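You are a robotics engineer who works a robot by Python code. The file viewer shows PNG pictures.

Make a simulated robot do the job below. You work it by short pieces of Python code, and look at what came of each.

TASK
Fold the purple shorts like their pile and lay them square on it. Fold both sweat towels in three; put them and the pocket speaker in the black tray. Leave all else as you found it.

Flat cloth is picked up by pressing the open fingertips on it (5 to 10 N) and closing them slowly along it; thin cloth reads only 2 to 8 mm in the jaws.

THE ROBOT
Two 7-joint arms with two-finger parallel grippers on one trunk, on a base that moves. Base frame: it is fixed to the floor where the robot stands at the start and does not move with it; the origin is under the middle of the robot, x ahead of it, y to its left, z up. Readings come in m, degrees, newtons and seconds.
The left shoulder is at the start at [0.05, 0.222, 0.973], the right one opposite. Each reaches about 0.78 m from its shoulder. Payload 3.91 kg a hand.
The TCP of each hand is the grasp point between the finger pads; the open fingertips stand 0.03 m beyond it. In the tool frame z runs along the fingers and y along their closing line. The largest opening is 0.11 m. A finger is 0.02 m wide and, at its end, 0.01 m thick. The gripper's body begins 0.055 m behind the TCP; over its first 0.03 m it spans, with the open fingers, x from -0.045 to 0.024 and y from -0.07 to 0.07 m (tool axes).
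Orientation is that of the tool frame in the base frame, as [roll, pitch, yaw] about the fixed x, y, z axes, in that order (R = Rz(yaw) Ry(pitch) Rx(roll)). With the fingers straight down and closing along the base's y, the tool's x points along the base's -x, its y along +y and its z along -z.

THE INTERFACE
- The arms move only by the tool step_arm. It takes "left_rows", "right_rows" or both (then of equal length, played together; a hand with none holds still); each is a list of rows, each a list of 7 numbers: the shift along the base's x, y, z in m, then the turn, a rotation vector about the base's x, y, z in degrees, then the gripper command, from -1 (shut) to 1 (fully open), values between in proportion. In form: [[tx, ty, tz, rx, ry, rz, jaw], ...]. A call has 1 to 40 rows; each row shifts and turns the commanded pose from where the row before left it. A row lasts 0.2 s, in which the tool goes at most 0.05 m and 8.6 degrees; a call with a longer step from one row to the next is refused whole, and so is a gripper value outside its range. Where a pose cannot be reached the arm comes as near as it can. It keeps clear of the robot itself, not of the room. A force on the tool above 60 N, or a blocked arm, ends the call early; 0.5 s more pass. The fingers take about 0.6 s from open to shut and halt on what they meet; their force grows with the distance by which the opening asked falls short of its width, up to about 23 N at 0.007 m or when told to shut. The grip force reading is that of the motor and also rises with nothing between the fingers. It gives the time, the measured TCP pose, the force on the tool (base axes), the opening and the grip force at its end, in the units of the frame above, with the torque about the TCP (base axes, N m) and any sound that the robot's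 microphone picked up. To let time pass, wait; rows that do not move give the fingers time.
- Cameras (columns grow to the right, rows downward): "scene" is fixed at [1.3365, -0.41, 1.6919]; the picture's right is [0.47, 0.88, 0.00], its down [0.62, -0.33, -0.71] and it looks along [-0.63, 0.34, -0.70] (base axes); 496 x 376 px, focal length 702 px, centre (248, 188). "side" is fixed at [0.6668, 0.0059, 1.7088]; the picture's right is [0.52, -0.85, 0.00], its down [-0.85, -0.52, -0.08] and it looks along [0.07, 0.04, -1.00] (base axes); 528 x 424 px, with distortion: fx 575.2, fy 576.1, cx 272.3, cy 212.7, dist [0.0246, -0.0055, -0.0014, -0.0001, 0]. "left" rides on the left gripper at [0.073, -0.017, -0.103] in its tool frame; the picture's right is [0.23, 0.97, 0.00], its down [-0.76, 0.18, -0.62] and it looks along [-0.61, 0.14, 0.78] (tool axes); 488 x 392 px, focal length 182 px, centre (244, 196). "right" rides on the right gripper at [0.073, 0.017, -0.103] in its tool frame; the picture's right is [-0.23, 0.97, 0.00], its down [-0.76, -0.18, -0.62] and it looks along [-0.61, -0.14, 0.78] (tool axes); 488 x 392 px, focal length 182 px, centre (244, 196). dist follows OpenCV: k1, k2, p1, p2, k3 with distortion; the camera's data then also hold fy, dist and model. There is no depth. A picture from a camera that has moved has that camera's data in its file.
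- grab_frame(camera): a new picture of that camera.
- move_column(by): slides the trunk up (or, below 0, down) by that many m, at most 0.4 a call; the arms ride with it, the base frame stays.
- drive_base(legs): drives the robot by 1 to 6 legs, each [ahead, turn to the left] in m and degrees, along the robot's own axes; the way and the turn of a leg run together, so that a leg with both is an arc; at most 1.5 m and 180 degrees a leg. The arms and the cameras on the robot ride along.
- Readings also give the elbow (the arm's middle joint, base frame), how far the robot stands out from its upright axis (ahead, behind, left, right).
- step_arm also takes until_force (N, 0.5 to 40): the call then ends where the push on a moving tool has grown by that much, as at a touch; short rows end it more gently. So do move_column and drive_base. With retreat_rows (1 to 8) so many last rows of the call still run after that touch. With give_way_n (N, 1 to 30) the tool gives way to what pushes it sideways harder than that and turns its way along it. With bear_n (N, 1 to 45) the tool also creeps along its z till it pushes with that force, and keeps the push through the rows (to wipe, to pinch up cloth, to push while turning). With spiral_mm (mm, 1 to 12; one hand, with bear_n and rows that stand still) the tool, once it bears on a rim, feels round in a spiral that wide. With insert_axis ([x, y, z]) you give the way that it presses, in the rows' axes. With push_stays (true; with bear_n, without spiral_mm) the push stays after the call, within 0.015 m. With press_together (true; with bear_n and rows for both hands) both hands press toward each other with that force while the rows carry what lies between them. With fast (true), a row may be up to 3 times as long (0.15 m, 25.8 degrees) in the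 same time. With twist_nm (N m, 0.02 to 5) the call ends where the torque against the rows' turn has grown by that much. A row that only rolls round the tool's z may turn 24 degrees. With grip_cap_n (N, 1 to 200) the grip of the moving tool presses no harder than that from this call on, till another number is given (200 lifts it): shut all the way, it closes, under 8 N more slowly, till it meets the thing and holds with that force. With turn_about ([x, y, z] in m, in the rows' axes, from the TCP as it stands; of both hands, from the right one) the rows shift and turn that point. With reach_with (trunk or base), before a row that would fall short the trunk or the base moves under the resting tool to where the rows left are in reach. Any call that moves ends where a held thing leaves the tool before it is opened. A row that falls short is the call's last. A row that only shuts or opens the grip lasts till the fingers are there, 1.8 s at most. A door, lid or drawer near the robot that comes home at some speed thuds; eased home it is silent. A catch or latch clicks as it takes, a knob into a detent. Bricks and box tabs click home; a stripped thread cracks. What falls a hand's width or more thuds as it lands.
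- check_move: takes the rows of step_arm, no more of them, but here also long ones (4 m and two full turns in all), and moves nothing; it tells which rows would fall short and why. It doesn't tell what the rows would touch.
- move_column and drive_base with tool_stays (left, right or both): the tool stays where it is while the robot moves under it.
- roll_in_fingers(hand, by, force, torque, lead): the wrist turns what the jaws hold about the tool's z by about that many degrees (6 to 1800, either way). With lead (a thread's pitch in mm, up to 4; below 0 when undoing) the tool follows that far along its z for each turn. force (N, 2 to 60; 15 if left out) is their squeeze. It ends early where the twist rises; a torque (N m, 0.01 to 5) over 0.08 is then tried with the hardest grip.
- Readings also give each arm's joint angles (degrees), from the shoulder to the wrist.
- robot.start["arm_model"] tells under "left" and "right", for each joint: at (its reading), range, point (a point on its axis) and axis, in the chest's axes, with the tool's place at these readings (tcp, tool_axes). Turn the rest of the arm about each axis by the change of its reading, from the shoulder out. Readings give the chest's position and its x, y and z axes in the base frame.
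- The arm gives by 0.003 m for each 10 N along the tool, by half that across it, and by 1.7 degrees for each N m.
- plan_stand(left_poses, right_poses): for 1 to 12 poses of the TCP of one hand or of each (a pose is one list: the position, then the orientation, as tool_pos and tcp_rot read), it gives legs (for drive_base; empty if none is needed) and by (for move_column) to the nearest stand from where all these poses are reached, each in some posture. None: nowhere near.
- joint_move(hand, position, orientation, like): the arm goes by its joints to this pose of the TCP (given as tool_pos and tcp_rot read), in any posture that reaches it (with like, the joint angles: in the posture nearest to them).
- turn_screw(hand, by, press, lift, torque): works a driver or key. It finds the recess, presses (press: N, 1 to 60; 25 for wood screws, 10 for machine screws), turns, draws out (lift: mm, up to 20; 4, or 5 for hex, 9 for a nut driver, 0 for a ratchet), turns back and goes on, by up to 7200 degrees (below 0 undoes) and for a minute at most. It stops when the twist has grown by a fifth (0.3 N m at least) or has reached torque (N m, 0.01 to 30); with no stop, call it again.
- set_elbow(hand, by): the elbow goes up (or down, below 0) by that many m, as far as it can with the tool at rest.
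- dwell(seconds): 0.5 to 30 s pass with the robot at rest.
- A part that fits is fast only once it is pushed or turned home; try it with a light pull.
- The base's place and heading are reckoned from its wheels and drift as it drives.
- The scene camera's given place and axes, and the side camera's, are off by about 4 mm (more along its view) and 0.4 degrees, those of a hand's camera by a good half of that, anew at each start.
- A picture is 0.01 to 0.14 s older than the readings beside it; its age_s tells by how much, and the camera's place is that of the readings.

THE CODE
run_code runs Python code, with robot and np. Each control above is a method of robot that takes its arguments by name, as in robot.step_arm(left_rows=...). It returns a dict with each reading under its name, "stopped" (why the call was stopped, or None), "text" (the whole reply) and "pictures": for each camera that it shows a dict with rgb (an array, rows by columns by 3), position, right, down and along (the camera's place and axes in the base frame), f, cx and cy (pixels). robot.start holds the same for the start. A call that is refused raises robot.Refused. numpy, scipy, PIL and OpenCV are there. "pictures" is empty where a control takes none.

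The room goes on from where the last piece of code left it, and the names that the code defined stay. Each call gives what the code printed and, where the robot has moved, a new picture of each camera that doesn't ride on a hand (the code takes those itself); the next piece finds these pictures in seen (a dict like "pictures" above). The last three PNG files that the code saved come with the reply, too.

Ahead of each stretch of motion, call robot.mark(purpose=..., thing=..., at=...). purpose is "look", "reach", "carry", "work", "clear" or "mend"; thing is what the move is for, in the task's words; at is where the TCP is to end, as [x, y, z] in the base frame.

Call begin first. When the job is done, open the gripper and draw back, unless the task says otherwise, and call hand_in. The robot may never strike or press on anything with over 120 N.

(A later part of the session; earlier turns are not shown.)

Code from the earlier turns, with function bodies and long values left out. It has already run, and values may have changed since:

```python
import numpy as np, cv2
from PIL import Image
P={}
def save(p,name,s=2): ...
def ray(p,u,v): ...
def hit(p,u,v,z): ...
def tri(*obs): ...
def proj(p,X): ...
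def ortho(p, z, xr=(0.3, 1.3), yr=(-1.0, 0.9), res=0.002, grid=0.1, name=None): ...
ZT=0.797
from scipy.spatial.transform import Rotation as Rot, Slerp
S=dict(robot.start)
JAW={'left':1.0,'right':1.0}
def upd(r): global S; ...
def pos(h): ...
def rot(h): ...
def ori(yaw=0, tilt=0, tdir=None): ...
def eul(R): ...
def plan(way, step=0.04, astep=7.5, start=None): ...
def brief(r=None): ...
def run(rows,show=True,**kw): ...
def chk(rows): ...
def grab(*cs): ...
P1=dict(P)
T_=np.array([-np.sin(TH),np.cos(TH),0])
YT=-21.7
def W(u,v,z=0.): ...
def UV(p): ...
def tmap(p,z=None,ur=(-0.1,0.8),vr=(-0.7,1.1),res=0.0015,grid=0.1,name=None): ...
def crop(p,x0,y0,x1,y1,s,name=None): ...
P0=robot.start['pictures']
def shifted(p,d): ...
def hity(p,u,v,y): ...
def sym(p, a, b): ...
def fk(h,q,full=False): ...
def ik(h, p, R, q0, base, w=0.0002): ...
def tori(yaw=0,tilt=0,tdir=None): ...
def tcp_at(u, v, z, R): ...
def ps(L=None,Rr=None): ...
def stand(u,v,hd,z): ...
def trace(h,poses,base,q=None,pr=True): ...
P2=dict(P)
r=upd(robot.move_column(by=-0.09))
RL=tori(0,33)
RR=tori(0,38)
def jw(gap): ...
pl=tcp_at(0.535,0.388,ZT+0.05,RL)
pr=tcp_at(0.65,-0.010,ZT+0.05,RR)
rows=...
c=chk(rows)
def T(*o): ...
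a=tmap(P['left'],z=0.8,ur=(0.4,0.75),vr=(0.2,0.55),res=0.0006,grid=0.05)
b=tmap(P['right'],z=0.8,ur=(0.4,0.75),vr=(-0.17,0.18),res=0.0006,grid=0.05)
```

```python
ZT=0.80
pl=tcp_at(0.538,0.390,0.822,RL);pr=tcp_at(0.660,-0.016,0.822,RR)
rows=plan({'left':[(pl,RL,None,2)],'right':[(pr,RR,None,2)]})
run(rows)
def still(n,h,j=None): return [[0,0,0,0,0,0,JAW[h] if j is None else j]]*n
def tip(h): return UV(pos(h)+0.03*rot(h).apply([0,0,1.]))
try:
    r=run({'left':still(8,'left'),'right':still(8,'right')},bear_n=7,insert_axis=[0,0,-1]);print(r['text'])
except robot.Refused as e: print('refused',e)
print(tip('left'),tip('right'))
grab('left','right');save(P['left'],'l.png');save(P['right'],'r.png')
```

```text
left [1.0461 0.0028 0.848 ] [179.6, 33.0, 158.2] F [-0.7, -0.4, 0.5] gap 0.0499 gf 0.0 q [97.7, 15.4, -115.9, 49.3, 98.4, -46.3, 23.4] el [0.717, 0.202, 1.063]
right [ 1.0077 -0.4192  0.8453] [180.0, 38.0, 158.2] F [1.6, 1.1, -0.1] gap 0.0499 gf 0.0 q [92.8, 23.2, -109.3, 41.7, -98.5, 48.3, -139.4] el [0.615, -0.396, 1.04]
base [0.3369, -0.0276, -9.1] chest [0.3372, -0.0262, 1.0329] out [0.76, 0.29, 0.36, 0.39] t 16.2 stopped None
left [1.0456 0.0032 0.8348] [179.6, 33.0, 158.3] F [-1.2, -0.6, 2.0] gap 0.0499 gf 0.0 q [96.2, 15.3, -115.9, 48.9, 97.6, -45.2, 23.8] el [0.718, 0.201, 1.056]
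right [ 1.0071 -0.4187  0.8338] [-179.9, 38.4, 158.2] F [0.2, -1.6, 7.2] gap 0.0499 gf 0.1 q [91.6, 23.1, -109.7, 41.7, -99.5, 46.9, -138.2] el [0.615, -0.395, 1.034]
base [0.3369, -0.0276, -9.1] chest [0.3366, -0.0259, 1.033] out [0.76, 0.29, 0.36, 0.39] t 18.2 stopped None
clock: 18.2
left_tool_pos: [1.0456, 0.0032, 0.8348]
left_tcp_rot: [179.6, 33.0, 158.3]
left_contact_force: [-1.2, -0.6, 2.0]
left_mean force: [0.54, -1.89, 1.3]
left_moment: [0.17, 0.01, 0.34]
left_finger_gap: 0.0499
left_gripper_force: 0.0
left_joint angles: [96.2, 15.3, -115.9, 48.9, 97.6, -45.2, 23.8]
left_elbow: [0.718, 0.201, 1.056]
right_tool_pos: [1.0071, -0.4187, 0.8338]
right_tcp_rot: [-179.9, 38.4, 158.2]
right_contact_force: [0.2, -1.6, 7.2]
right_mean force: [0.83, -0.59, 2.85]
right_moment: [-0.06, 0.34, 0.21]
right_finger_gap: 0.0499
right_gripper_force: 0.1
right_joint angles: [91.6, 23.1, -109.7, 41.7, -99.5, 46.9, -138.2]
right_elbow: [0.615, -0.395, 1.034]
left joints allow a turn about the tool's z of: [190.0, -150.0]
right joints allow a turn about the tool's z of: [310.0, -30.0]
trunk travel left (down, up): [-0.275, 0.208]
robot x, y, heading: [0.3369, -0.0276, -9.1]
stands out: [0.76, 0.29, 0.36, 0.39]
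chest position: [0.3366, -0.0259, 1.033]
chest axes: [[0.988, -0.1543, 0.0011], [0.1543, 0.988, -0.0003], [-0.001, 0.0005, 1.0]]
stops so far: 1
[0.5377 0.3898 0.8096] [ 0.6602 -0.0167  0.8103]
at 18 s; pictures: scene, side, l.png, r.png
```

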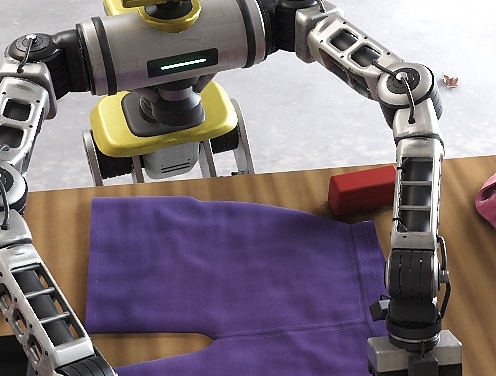

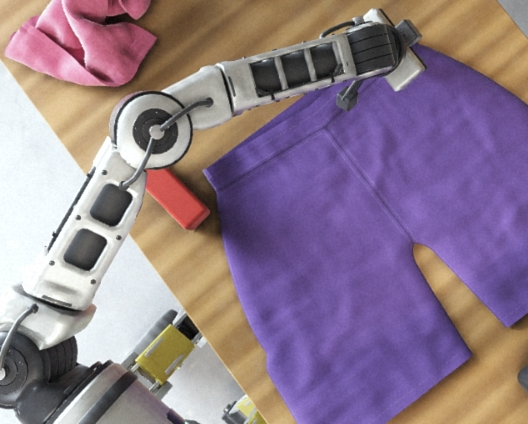

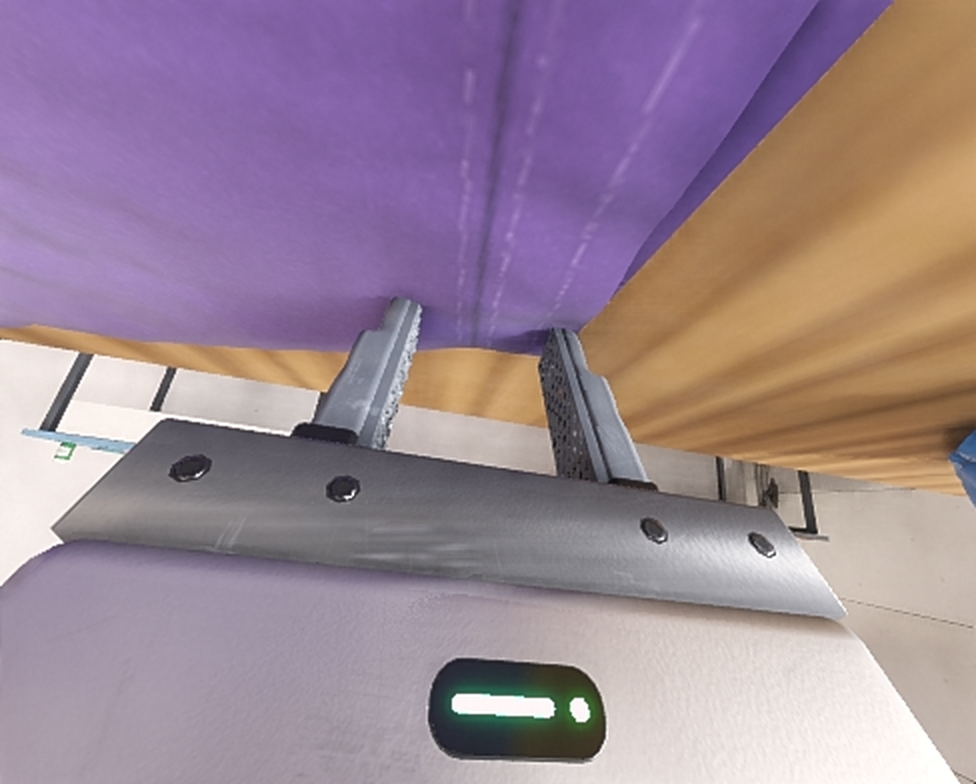

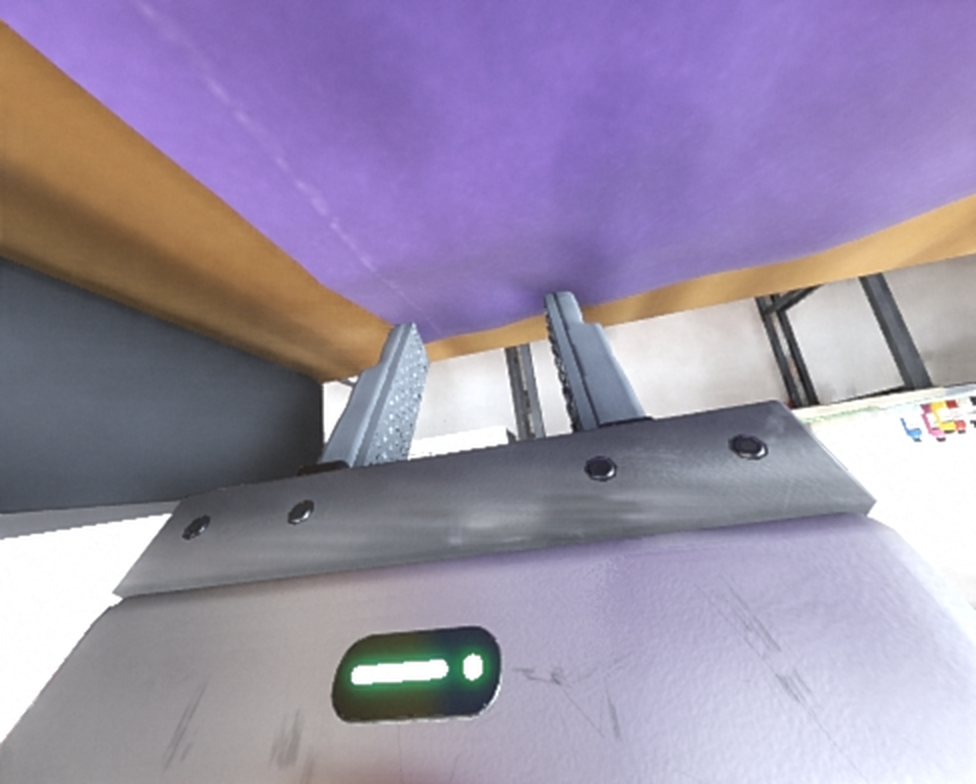

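```python
def pinch(shift,n0=3,n=8,F=7):
    rows={}
    for h,d in shift.items():
        d=np.array(d,float)/n;j0=JAW[h]
        rows[h]=still(n0,h)+[[*map(float,d),0,0,0,float(j0+(-1-j0)*(k+1)/n)] for k in range(n)]+still(1,h,-1)
    return run(rows,bear_n=F,insert_axis=[0,0,-1])
robot.mark(purpose='work',thing='purple shorts',at=W(0.17,0.37,0.84).tolist())
r=pinch({'left':-0.015*T_,'right':0.015*T_})
print(tip('left'),tip('right'))
def hands(names=('left','right')):
    grab(*names)
    for h in names: save(P[h],h[0]+'.png')
hands()
```

```text
left [ 1.0408 -0.0083  0.8329] [179.4, 33.9, 157.8] F [0.4, 1.7, 7.8] gap 0.011 gf 22.5 q [96.2, 14.7, -116.2, 50.5, 95.5, -44.1, 26.6] el [0.718, 0.198, 1.056]
right [ 1.0127 -0.4052  0.8337] [179.9, 38.5, 158.3] F [4.6, -1.9, 5.9] gap 0.0087 gf 22.6 q [91.2, 20.8, -109.6, 39.9, -99.5, 47.1, -137.8] el [0.62, -0.385, 1.032]
base [0.3369, -0.0276, -9.1] chest [0.3362, -0.0259, 1.0329] out [0.75, 0.29, 0.35, 0.38] t 21.0 stopped None
[0.5378 0.3773 0.808 ] [ 0.6604 -0.002   0.8102]
at 21 s; pictures: scene, side, l.png, r.png
```

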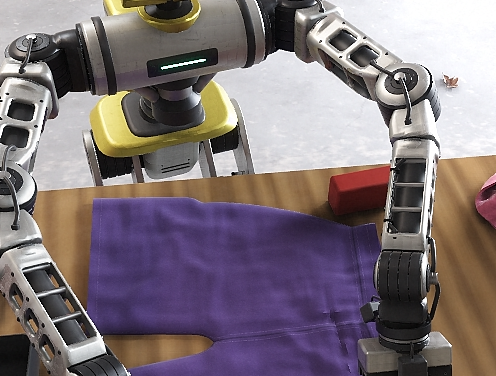

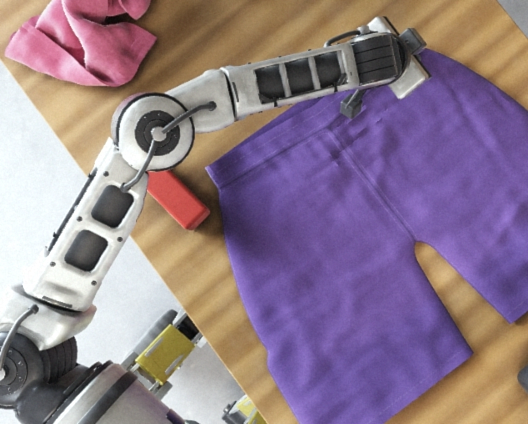

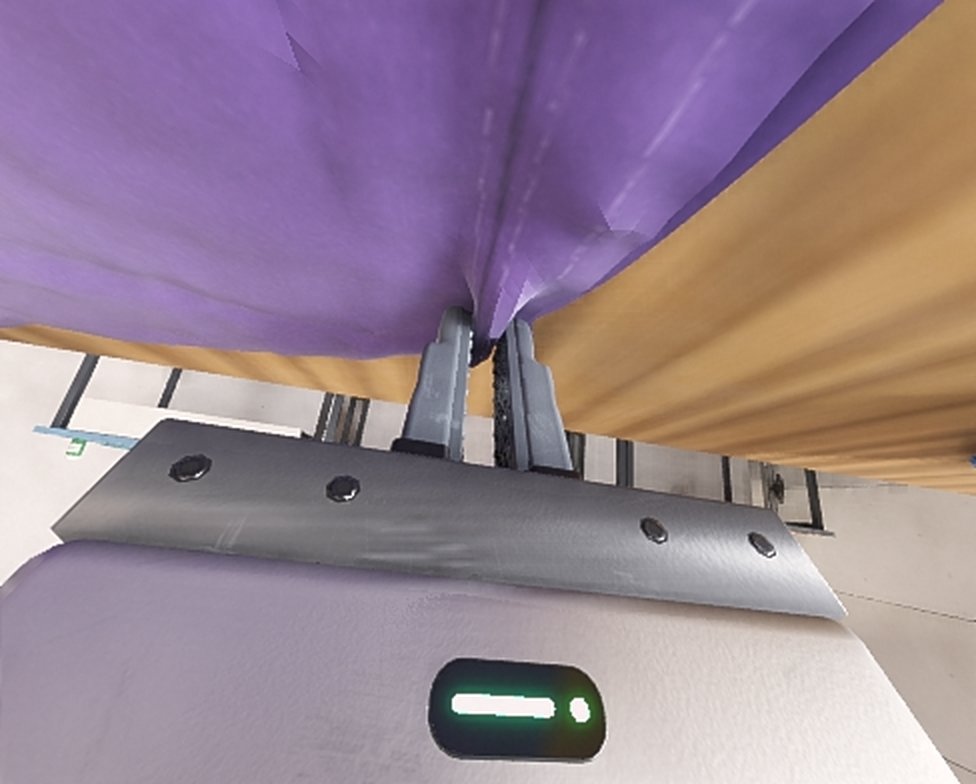

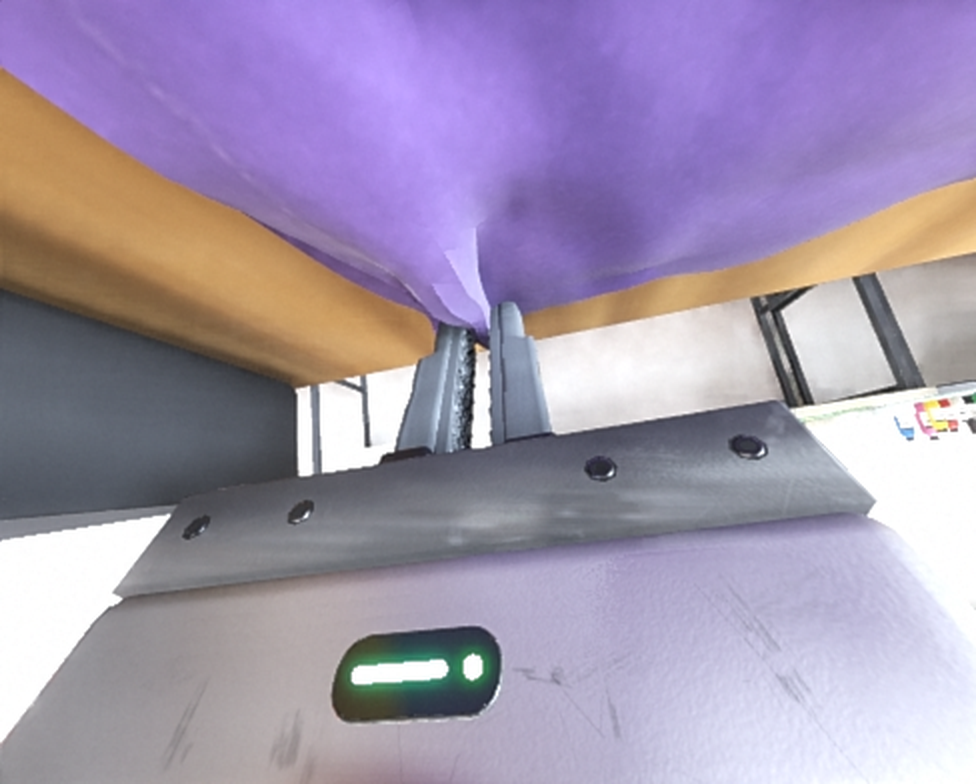

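```python
UC=0.356
def arcpt(u0,v,a,k,R,z0=0.812): 
    L=u0-UC;return tcp_at(UC+L*np.cos(np.radians(a)),v,z0+k*L*np.sin(np.radians(a)),R)
way={'left':[(arcpt(0.535,0.377,a,0.9,RL),RL,-1) for a in (12,24,36,47,57)],
     'right':[(arcpt(0.657,-0.002,a,0.9,RR),RR,-1) for a in (13,27,41,54,66)]}
rows=plan(way,step=0.035);chk(rows)
run(rows);print(tip('left'),tip('right'));hands()
```

```text
every row is in reach
left [0.9624 0.0207 0.9659] [-179.9, 32.2, 158.4] F [1.7, -3.7, -2.6] gap 0.011 gf 22.9 q [116.9, 29.5, -114.6, 80.0, 95.7, -57.6, 37.9] el [0.681, 0.277, 1.147]
right [ 0.8441 -0.338   1.0776] [-179.8, 37.4, 158.6] F [2.2, 0.5, -3.5] gap 0.0038 gf 23.1 q [127.9, 41.9, -105.5, 92.7, -94.7, 81.4, -118.4] el [0.51, -0.465, 1.172]
base [0.3369, -0.0276, -9.1] chest [0.3377, -0.0263, 1.0327] out [0.64, 0.29, 0.43, 0.48] t 23.8 stopped None
[0.4535 0.3751 0.9405] [ 0.4785 -0.002   1.0538]
at 24 s; pictures: scene, side, l.png, r.png
```

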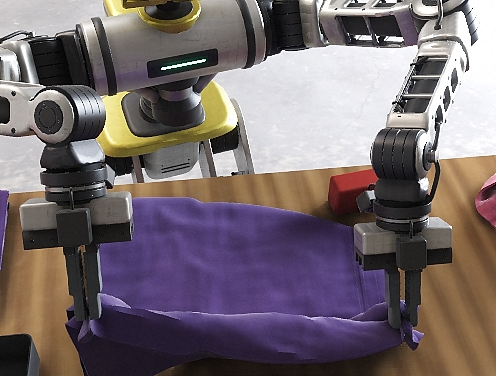

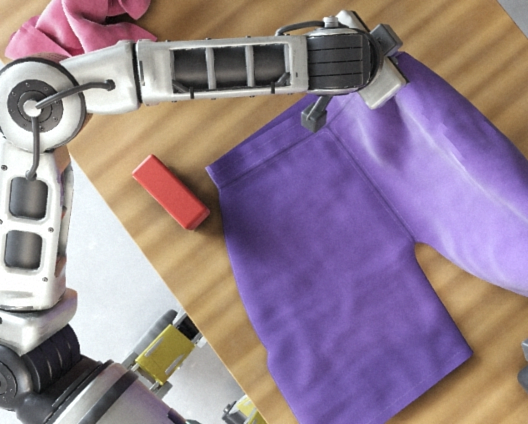

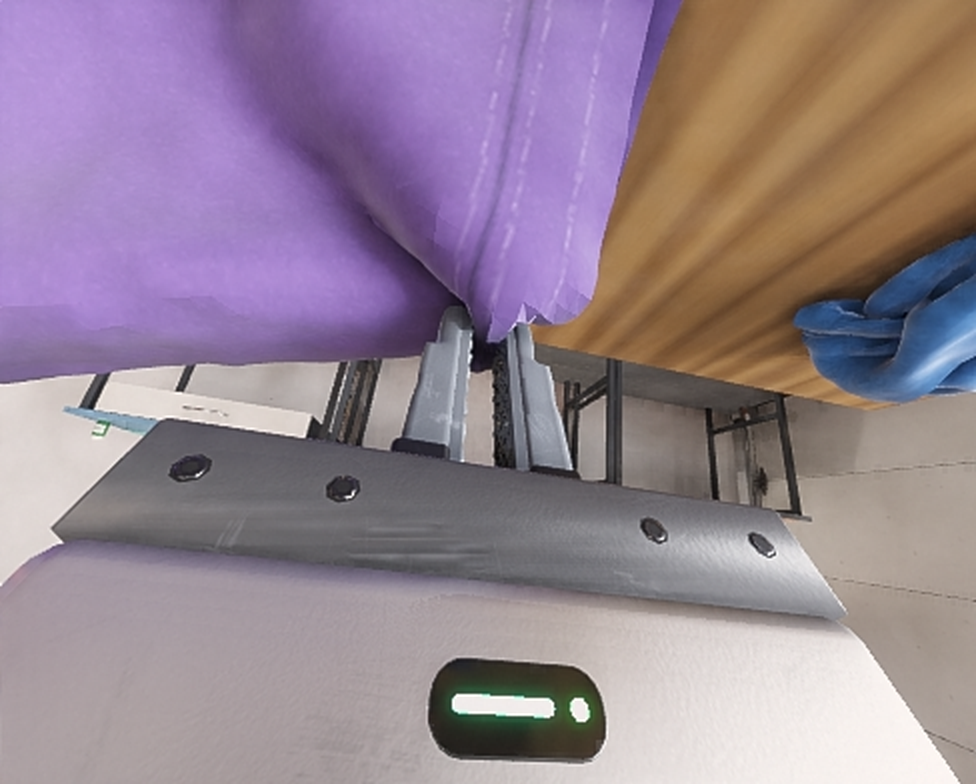

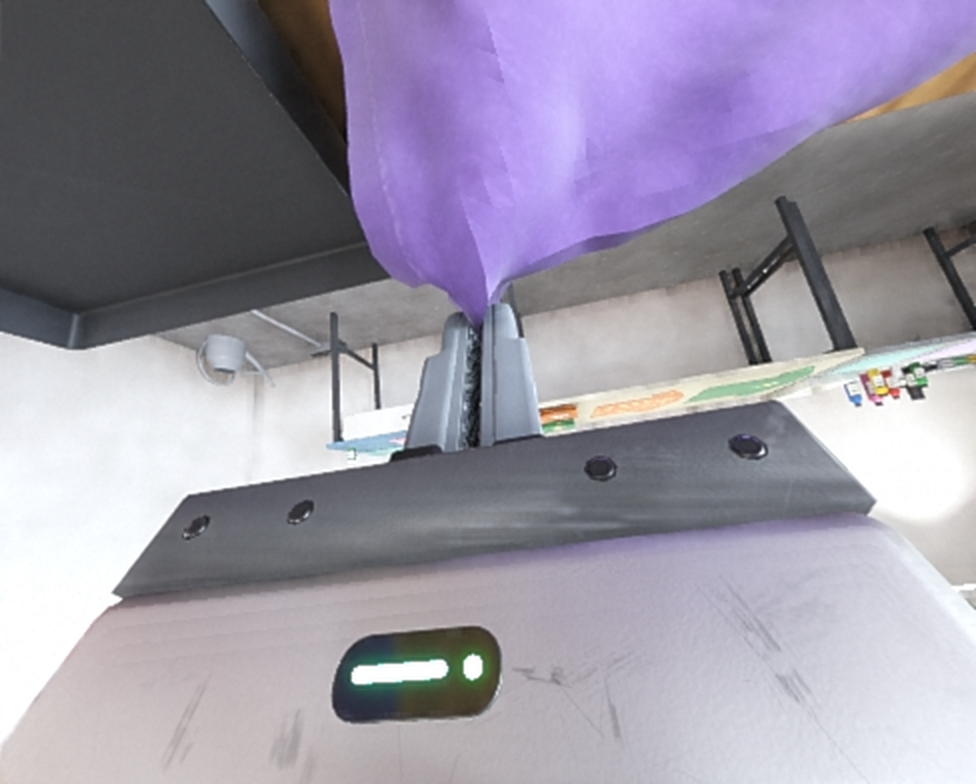

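```python
r=upd(robot.drive_base(legs=[[-0.19,4.6]]));brief();print(tip('left'),tip('right'));hands()
def base(): b=S['robot x, y, heading'];return (b[0],b[1],b[2],S['chest position'][2])
print(UV([*base()[:2],0]),base()[2]-YT)
```

```text
left [0.7679 0.0932 0.9657] [-179.9, 32.2, 163.1] F [0.5, -1.2, -1.4] gap 0.011 gf 22.9 q [116.9, 29.4, -114.6, 79.9, 95.7, -57.6, 37.9] el [0.467, 0.326, 1.146]
right [ 0.6793 -0.2739  1.0775] [-179.8, 37.4, 163.3] F [1.0, 1.0, -1.5] gap 0.0038 gf 23.3 q [127.8, 41.9, -105.5, 92.7, -94.8, 81.3, -118.4] el [0.357, -0.428, 1.172]
base [0.1467, -0.0048, -4.1] chest [0.1488, -0.0045, 1.0327] out [0.64, 0.29, 0.43, 0.48] t 29.9 stopped None
[0.246  0.3718 0.9403] [ 0.3016 -0.0018  1.0537]
[-0.3109  0.0498  0.    ] 17.6
at 30 s; pictures: scene, side, l.png, r.png
```

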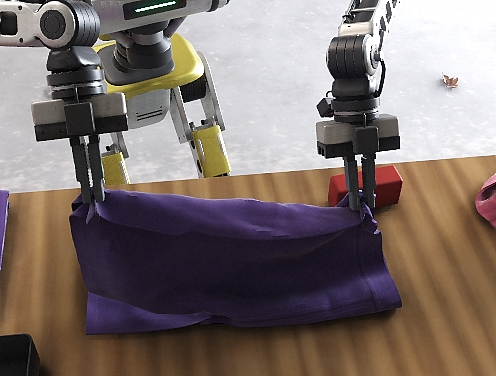

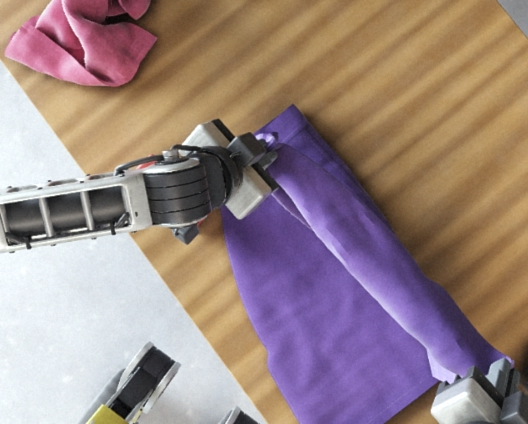

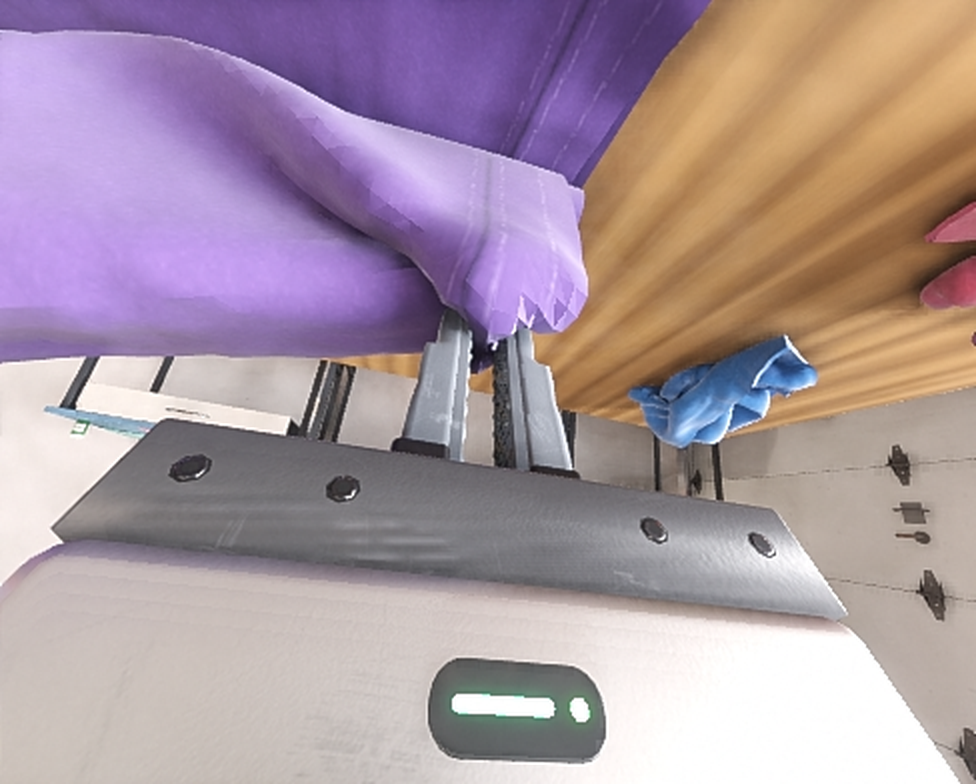

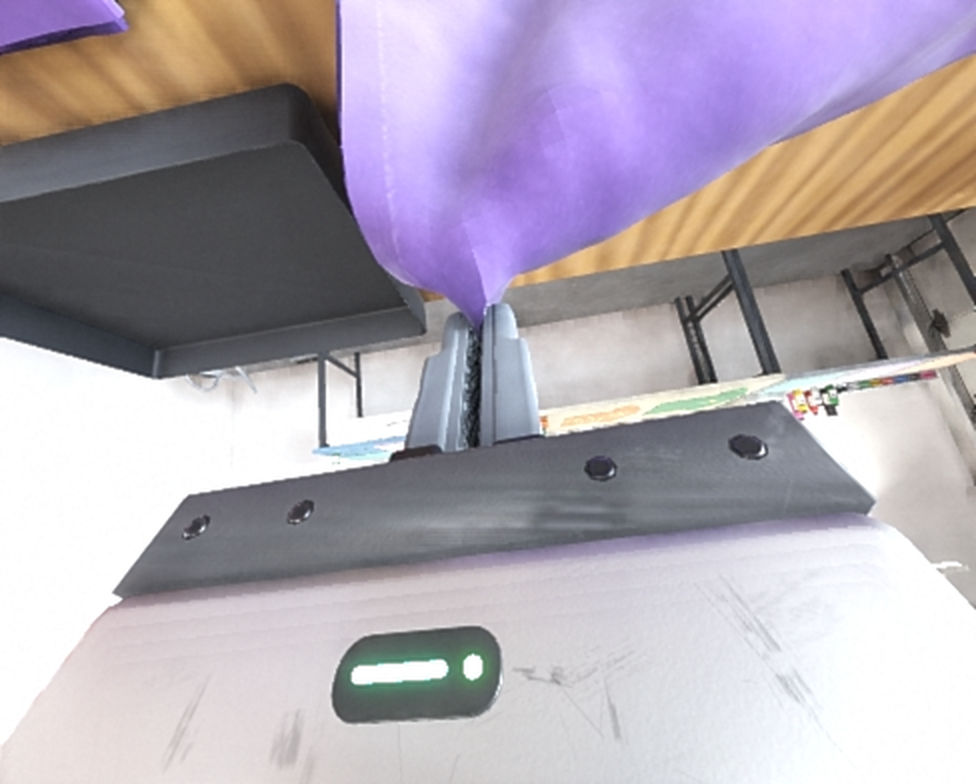

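```python
def fixed(z=0.81,ur=(-0.05,0.5),vr=(-0.2,0.55),res=0.0008,name='a.png'):
    grab('scene','side')
    Image.fromarray(np.vstack([tmap(P['side'],z,ur,vr,res,0.05),tmap(P['scene'],z,ur,vr,res,0.05)])).save(name)
fixed()
crop(P['scene'],50,150,430,360,4,'b.png');crop(P['side'],180,80,528,424,3,'c.png');
```

```text
at 30 s; pictures: a.png, b.png, c.png
```

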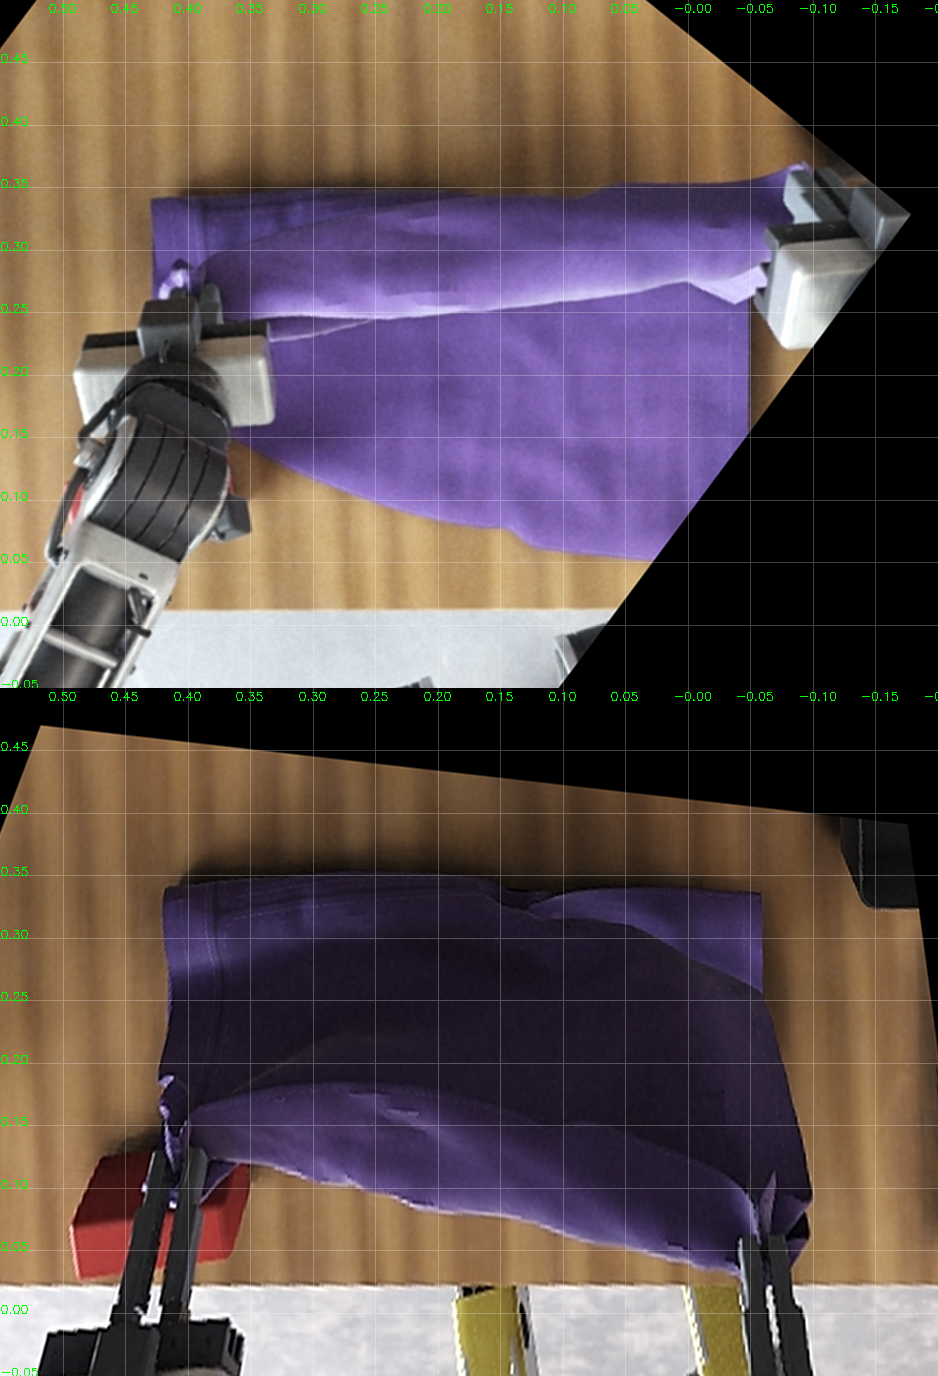

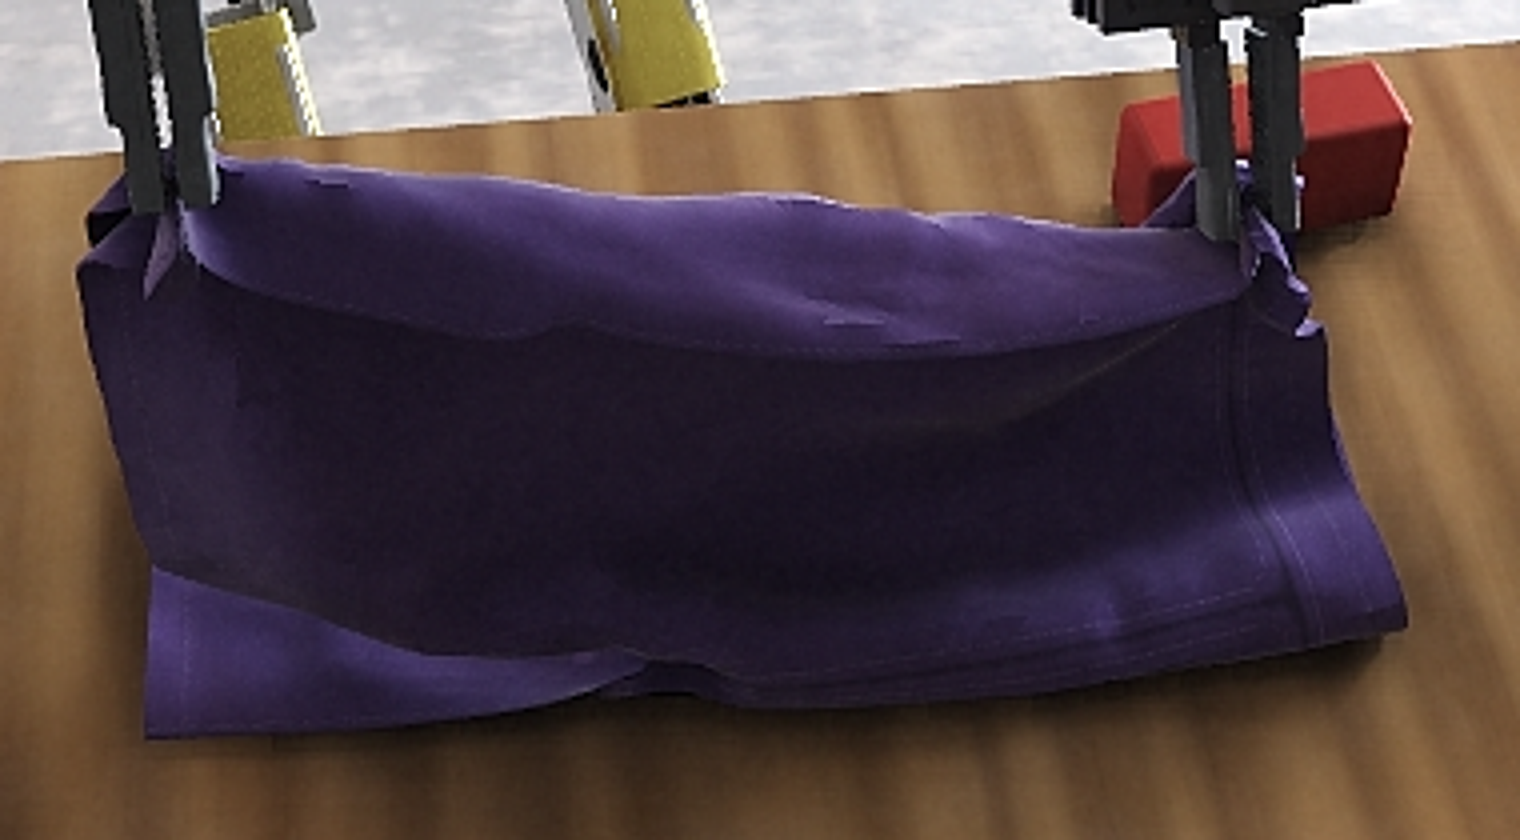

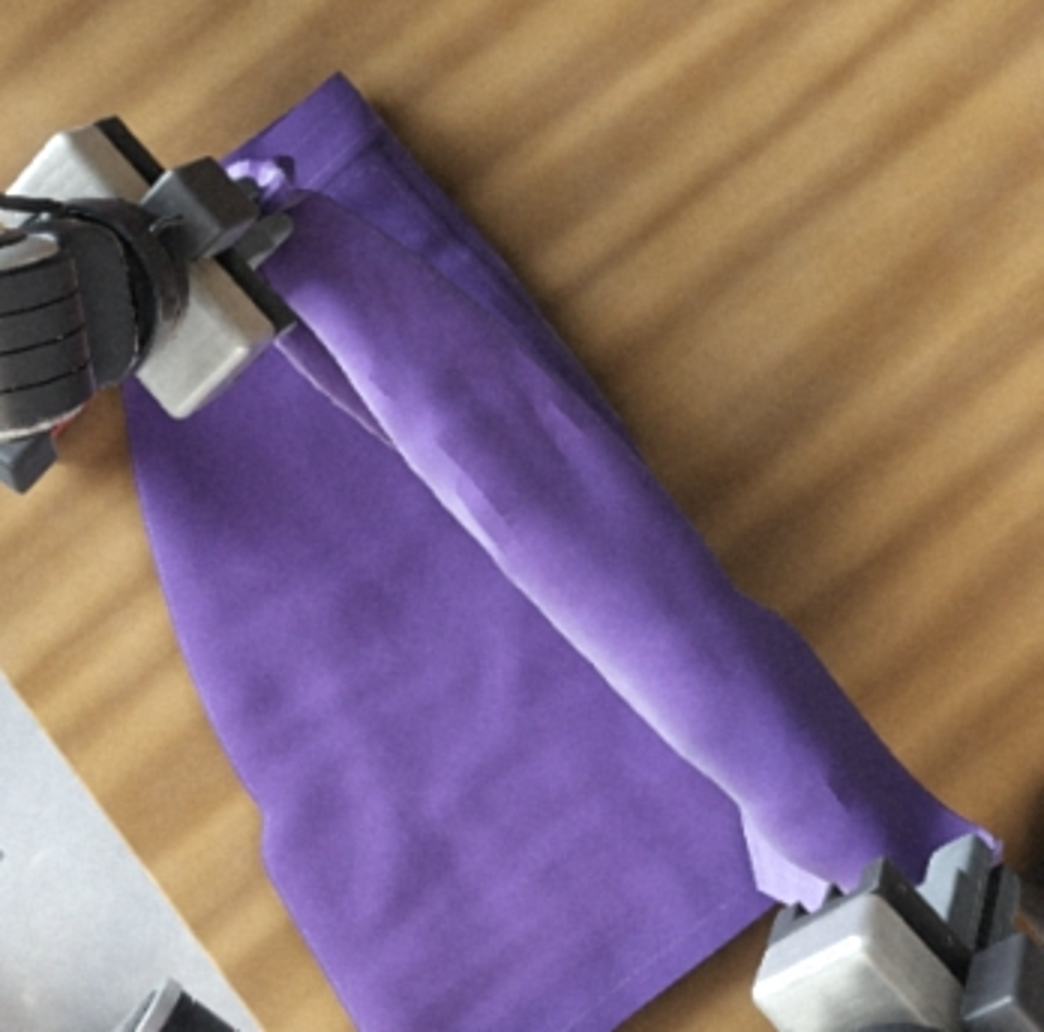

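```python
def go(step=0.04,astep=7.5,check=True,show=True,kw={},**way):
    # waypoints as ((u,v,z) of the fingertips or None, R, jaw[,rows])
    w={}
    for h,ws in way.items():
        R=rot(h);w[h]=[]
        for x in ws:
            R=x[1] if x[1] is not None else R
            w[h].append((None if x[0] is None else tcp_at(*x[0],R),x[1],*x[2:]))
    rows=plan(w,step,astep)
    if check:
        c=robot.check_move(**{h+'_rows':v[:40] for h,v in rows.items()})
        if 'every row is in reach' not in c['text']: print('NOT RUN:',c['text']);return None
    r=run(rows,show=show,**kw);print('tips',tip('left'),tip('right'));return r
RL=tori(0,33);RR=tori(0,42)
go(left=[((0.258,0.374,0.915),RL,-1,3)],right=[((0.325,0.0,0.99),RR,-1,3)])
fixed();crop(P['scene'],50,150,430,360,4,'b.png');
```

```text
left [0.7795 0.0925 0.9403] [179.8, 33.2, 158.3] F [0.6, -2.1, 0.3] gap 0.011 gf 23.6 q [112.6, 29.8, -113.9, 78.0, 94.6, -53.4, 31.9] el [0.473, 0.327, 1.128]
right [ 0.7    -0.2781  1.0122] [-180.0, 41.8, 158.3] F [1.9, 1.7, -0.7] gap 0.0038 gf 23.0 q [121.4, 41.8, -109.8, 96.9, -106.9, 75.4, -106.0] el [0.372, -0.428, 1.149]
base [0.1472, -0.0025, -4.2] chest [0.1481, -0.0045, 1.0327] out [0.65, 0.29, 0.43, 0.48] t 31.4 stopped None
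tips [0.2575 0.3743 0.9152] [0.3242 0.0004 0.9898]
at 32 s; pictures: scene, side, a.png, b.png
```

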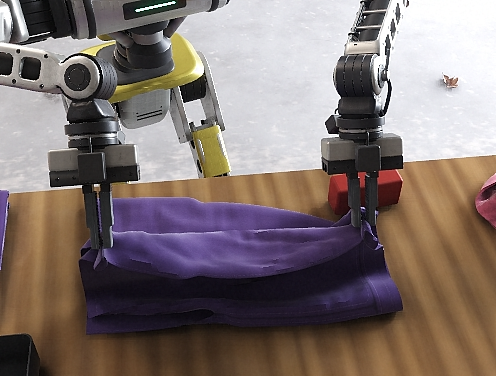

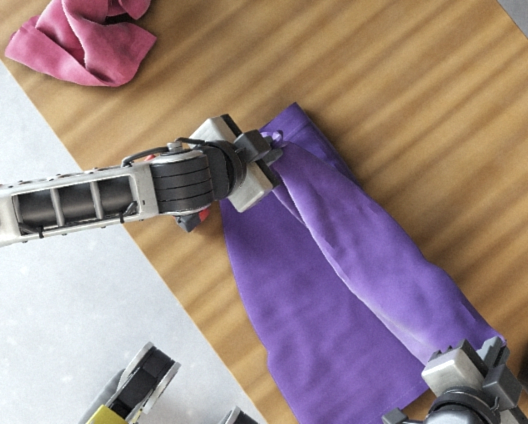

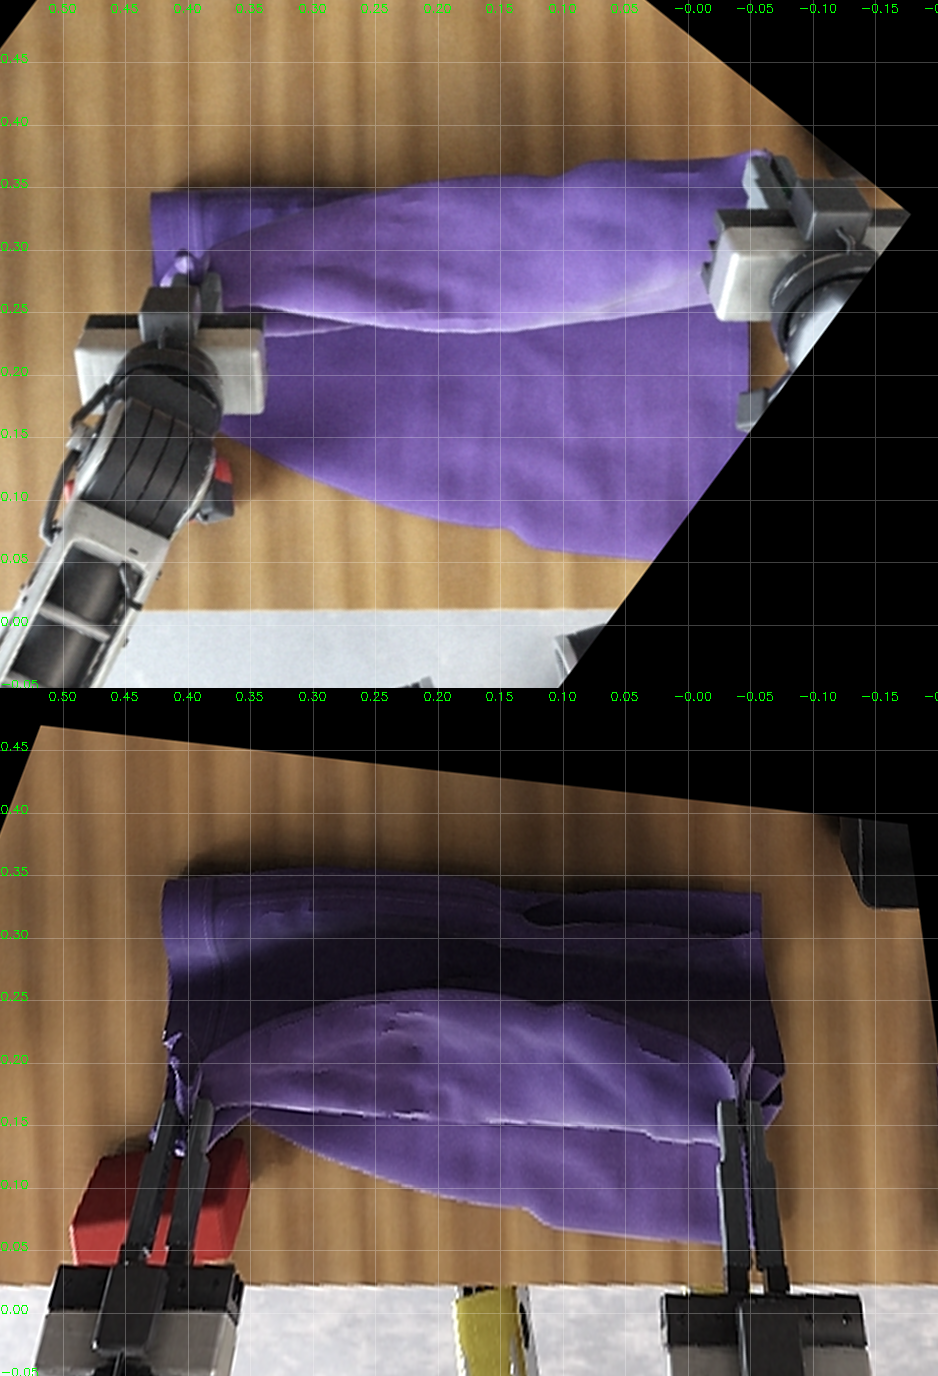

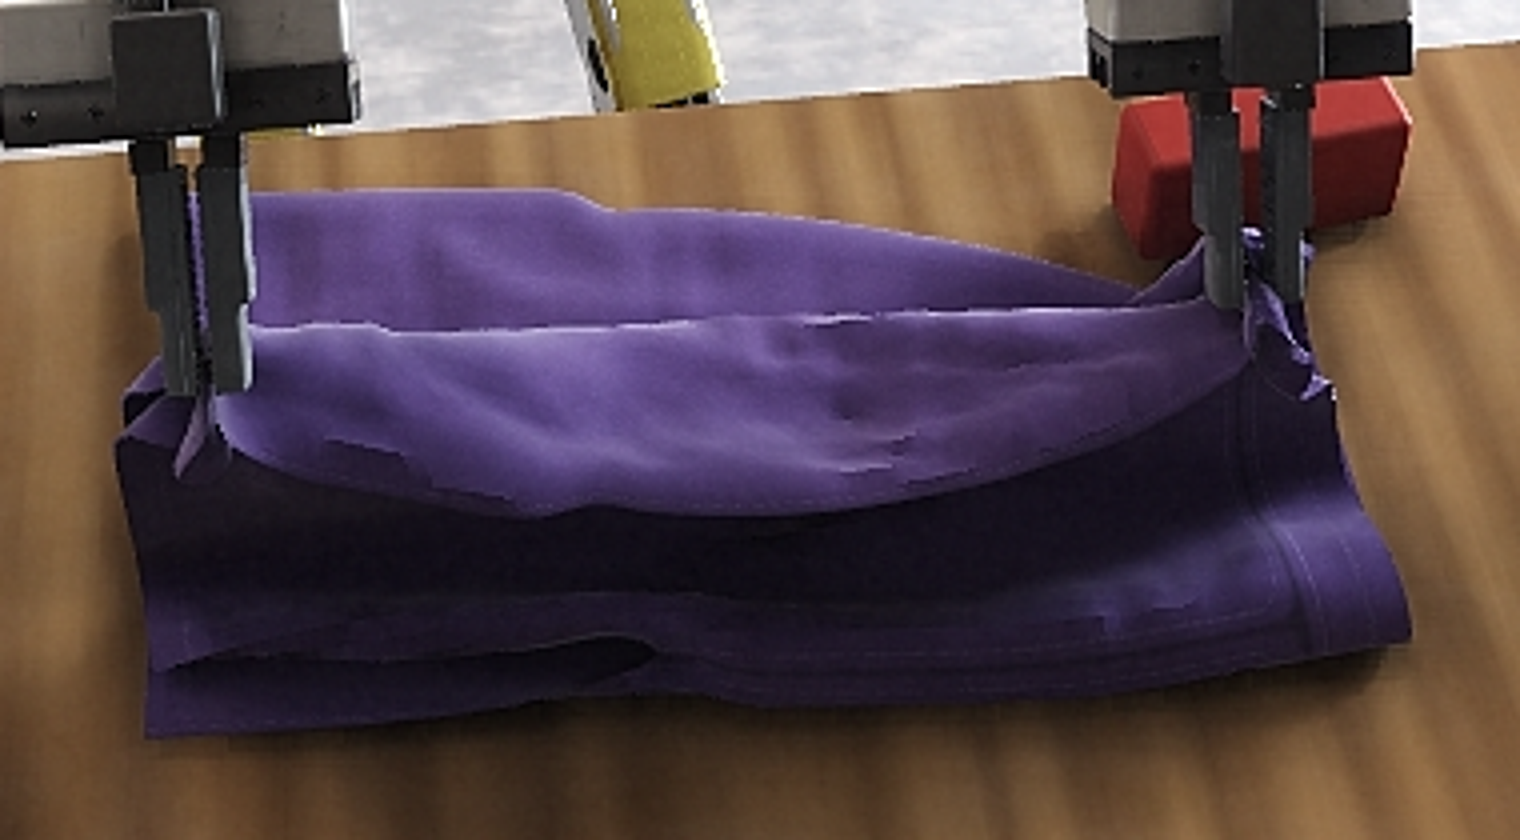

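```python
go(step=0.035,left=[((0.245,0.375,0.91),tori(0,33),-1),((0.232,0.376,0.895),tori(0,32),-1),((0.218,0.377,0.877),tori(0,31),-1),((0.208,0.378,0.858),tori(0,30),-1),((0.203,0.379,0.842),tori(0,30),-1)],
   right=[((0.26,0,0.99),tori(0,42),-1),((0.19,0,0.965),tori(0,42),-1),((0.135,-0.001,0.92),tori(0,42),-1),((0.095,-0.002,0.875),tori(0,42),-1),((0.078,-0.003,0.842),tori(0,42),-1)])
fixed();crop(P['scene'],50,150,430,360,4,'b.png');grab('left','right')
Image.fromarray(np.hstack([P['left']['rgb'],P['right']['rgb']])).resize((1464,588)).save('c.png')
```

```text
NOT RUN: right hand would fall short: row 10, 11, 12 (row 10: joint 4 at its end (1 is at the shoulder); short by 0.03 m and 0.0 degrees; the last pose is in reach with the trunk moved by 0.1 m; with reach_with the robot looks for a place from which the rows are in reach)
at 33 s; pictures: scene, side, a.png, b.png, c.png
```

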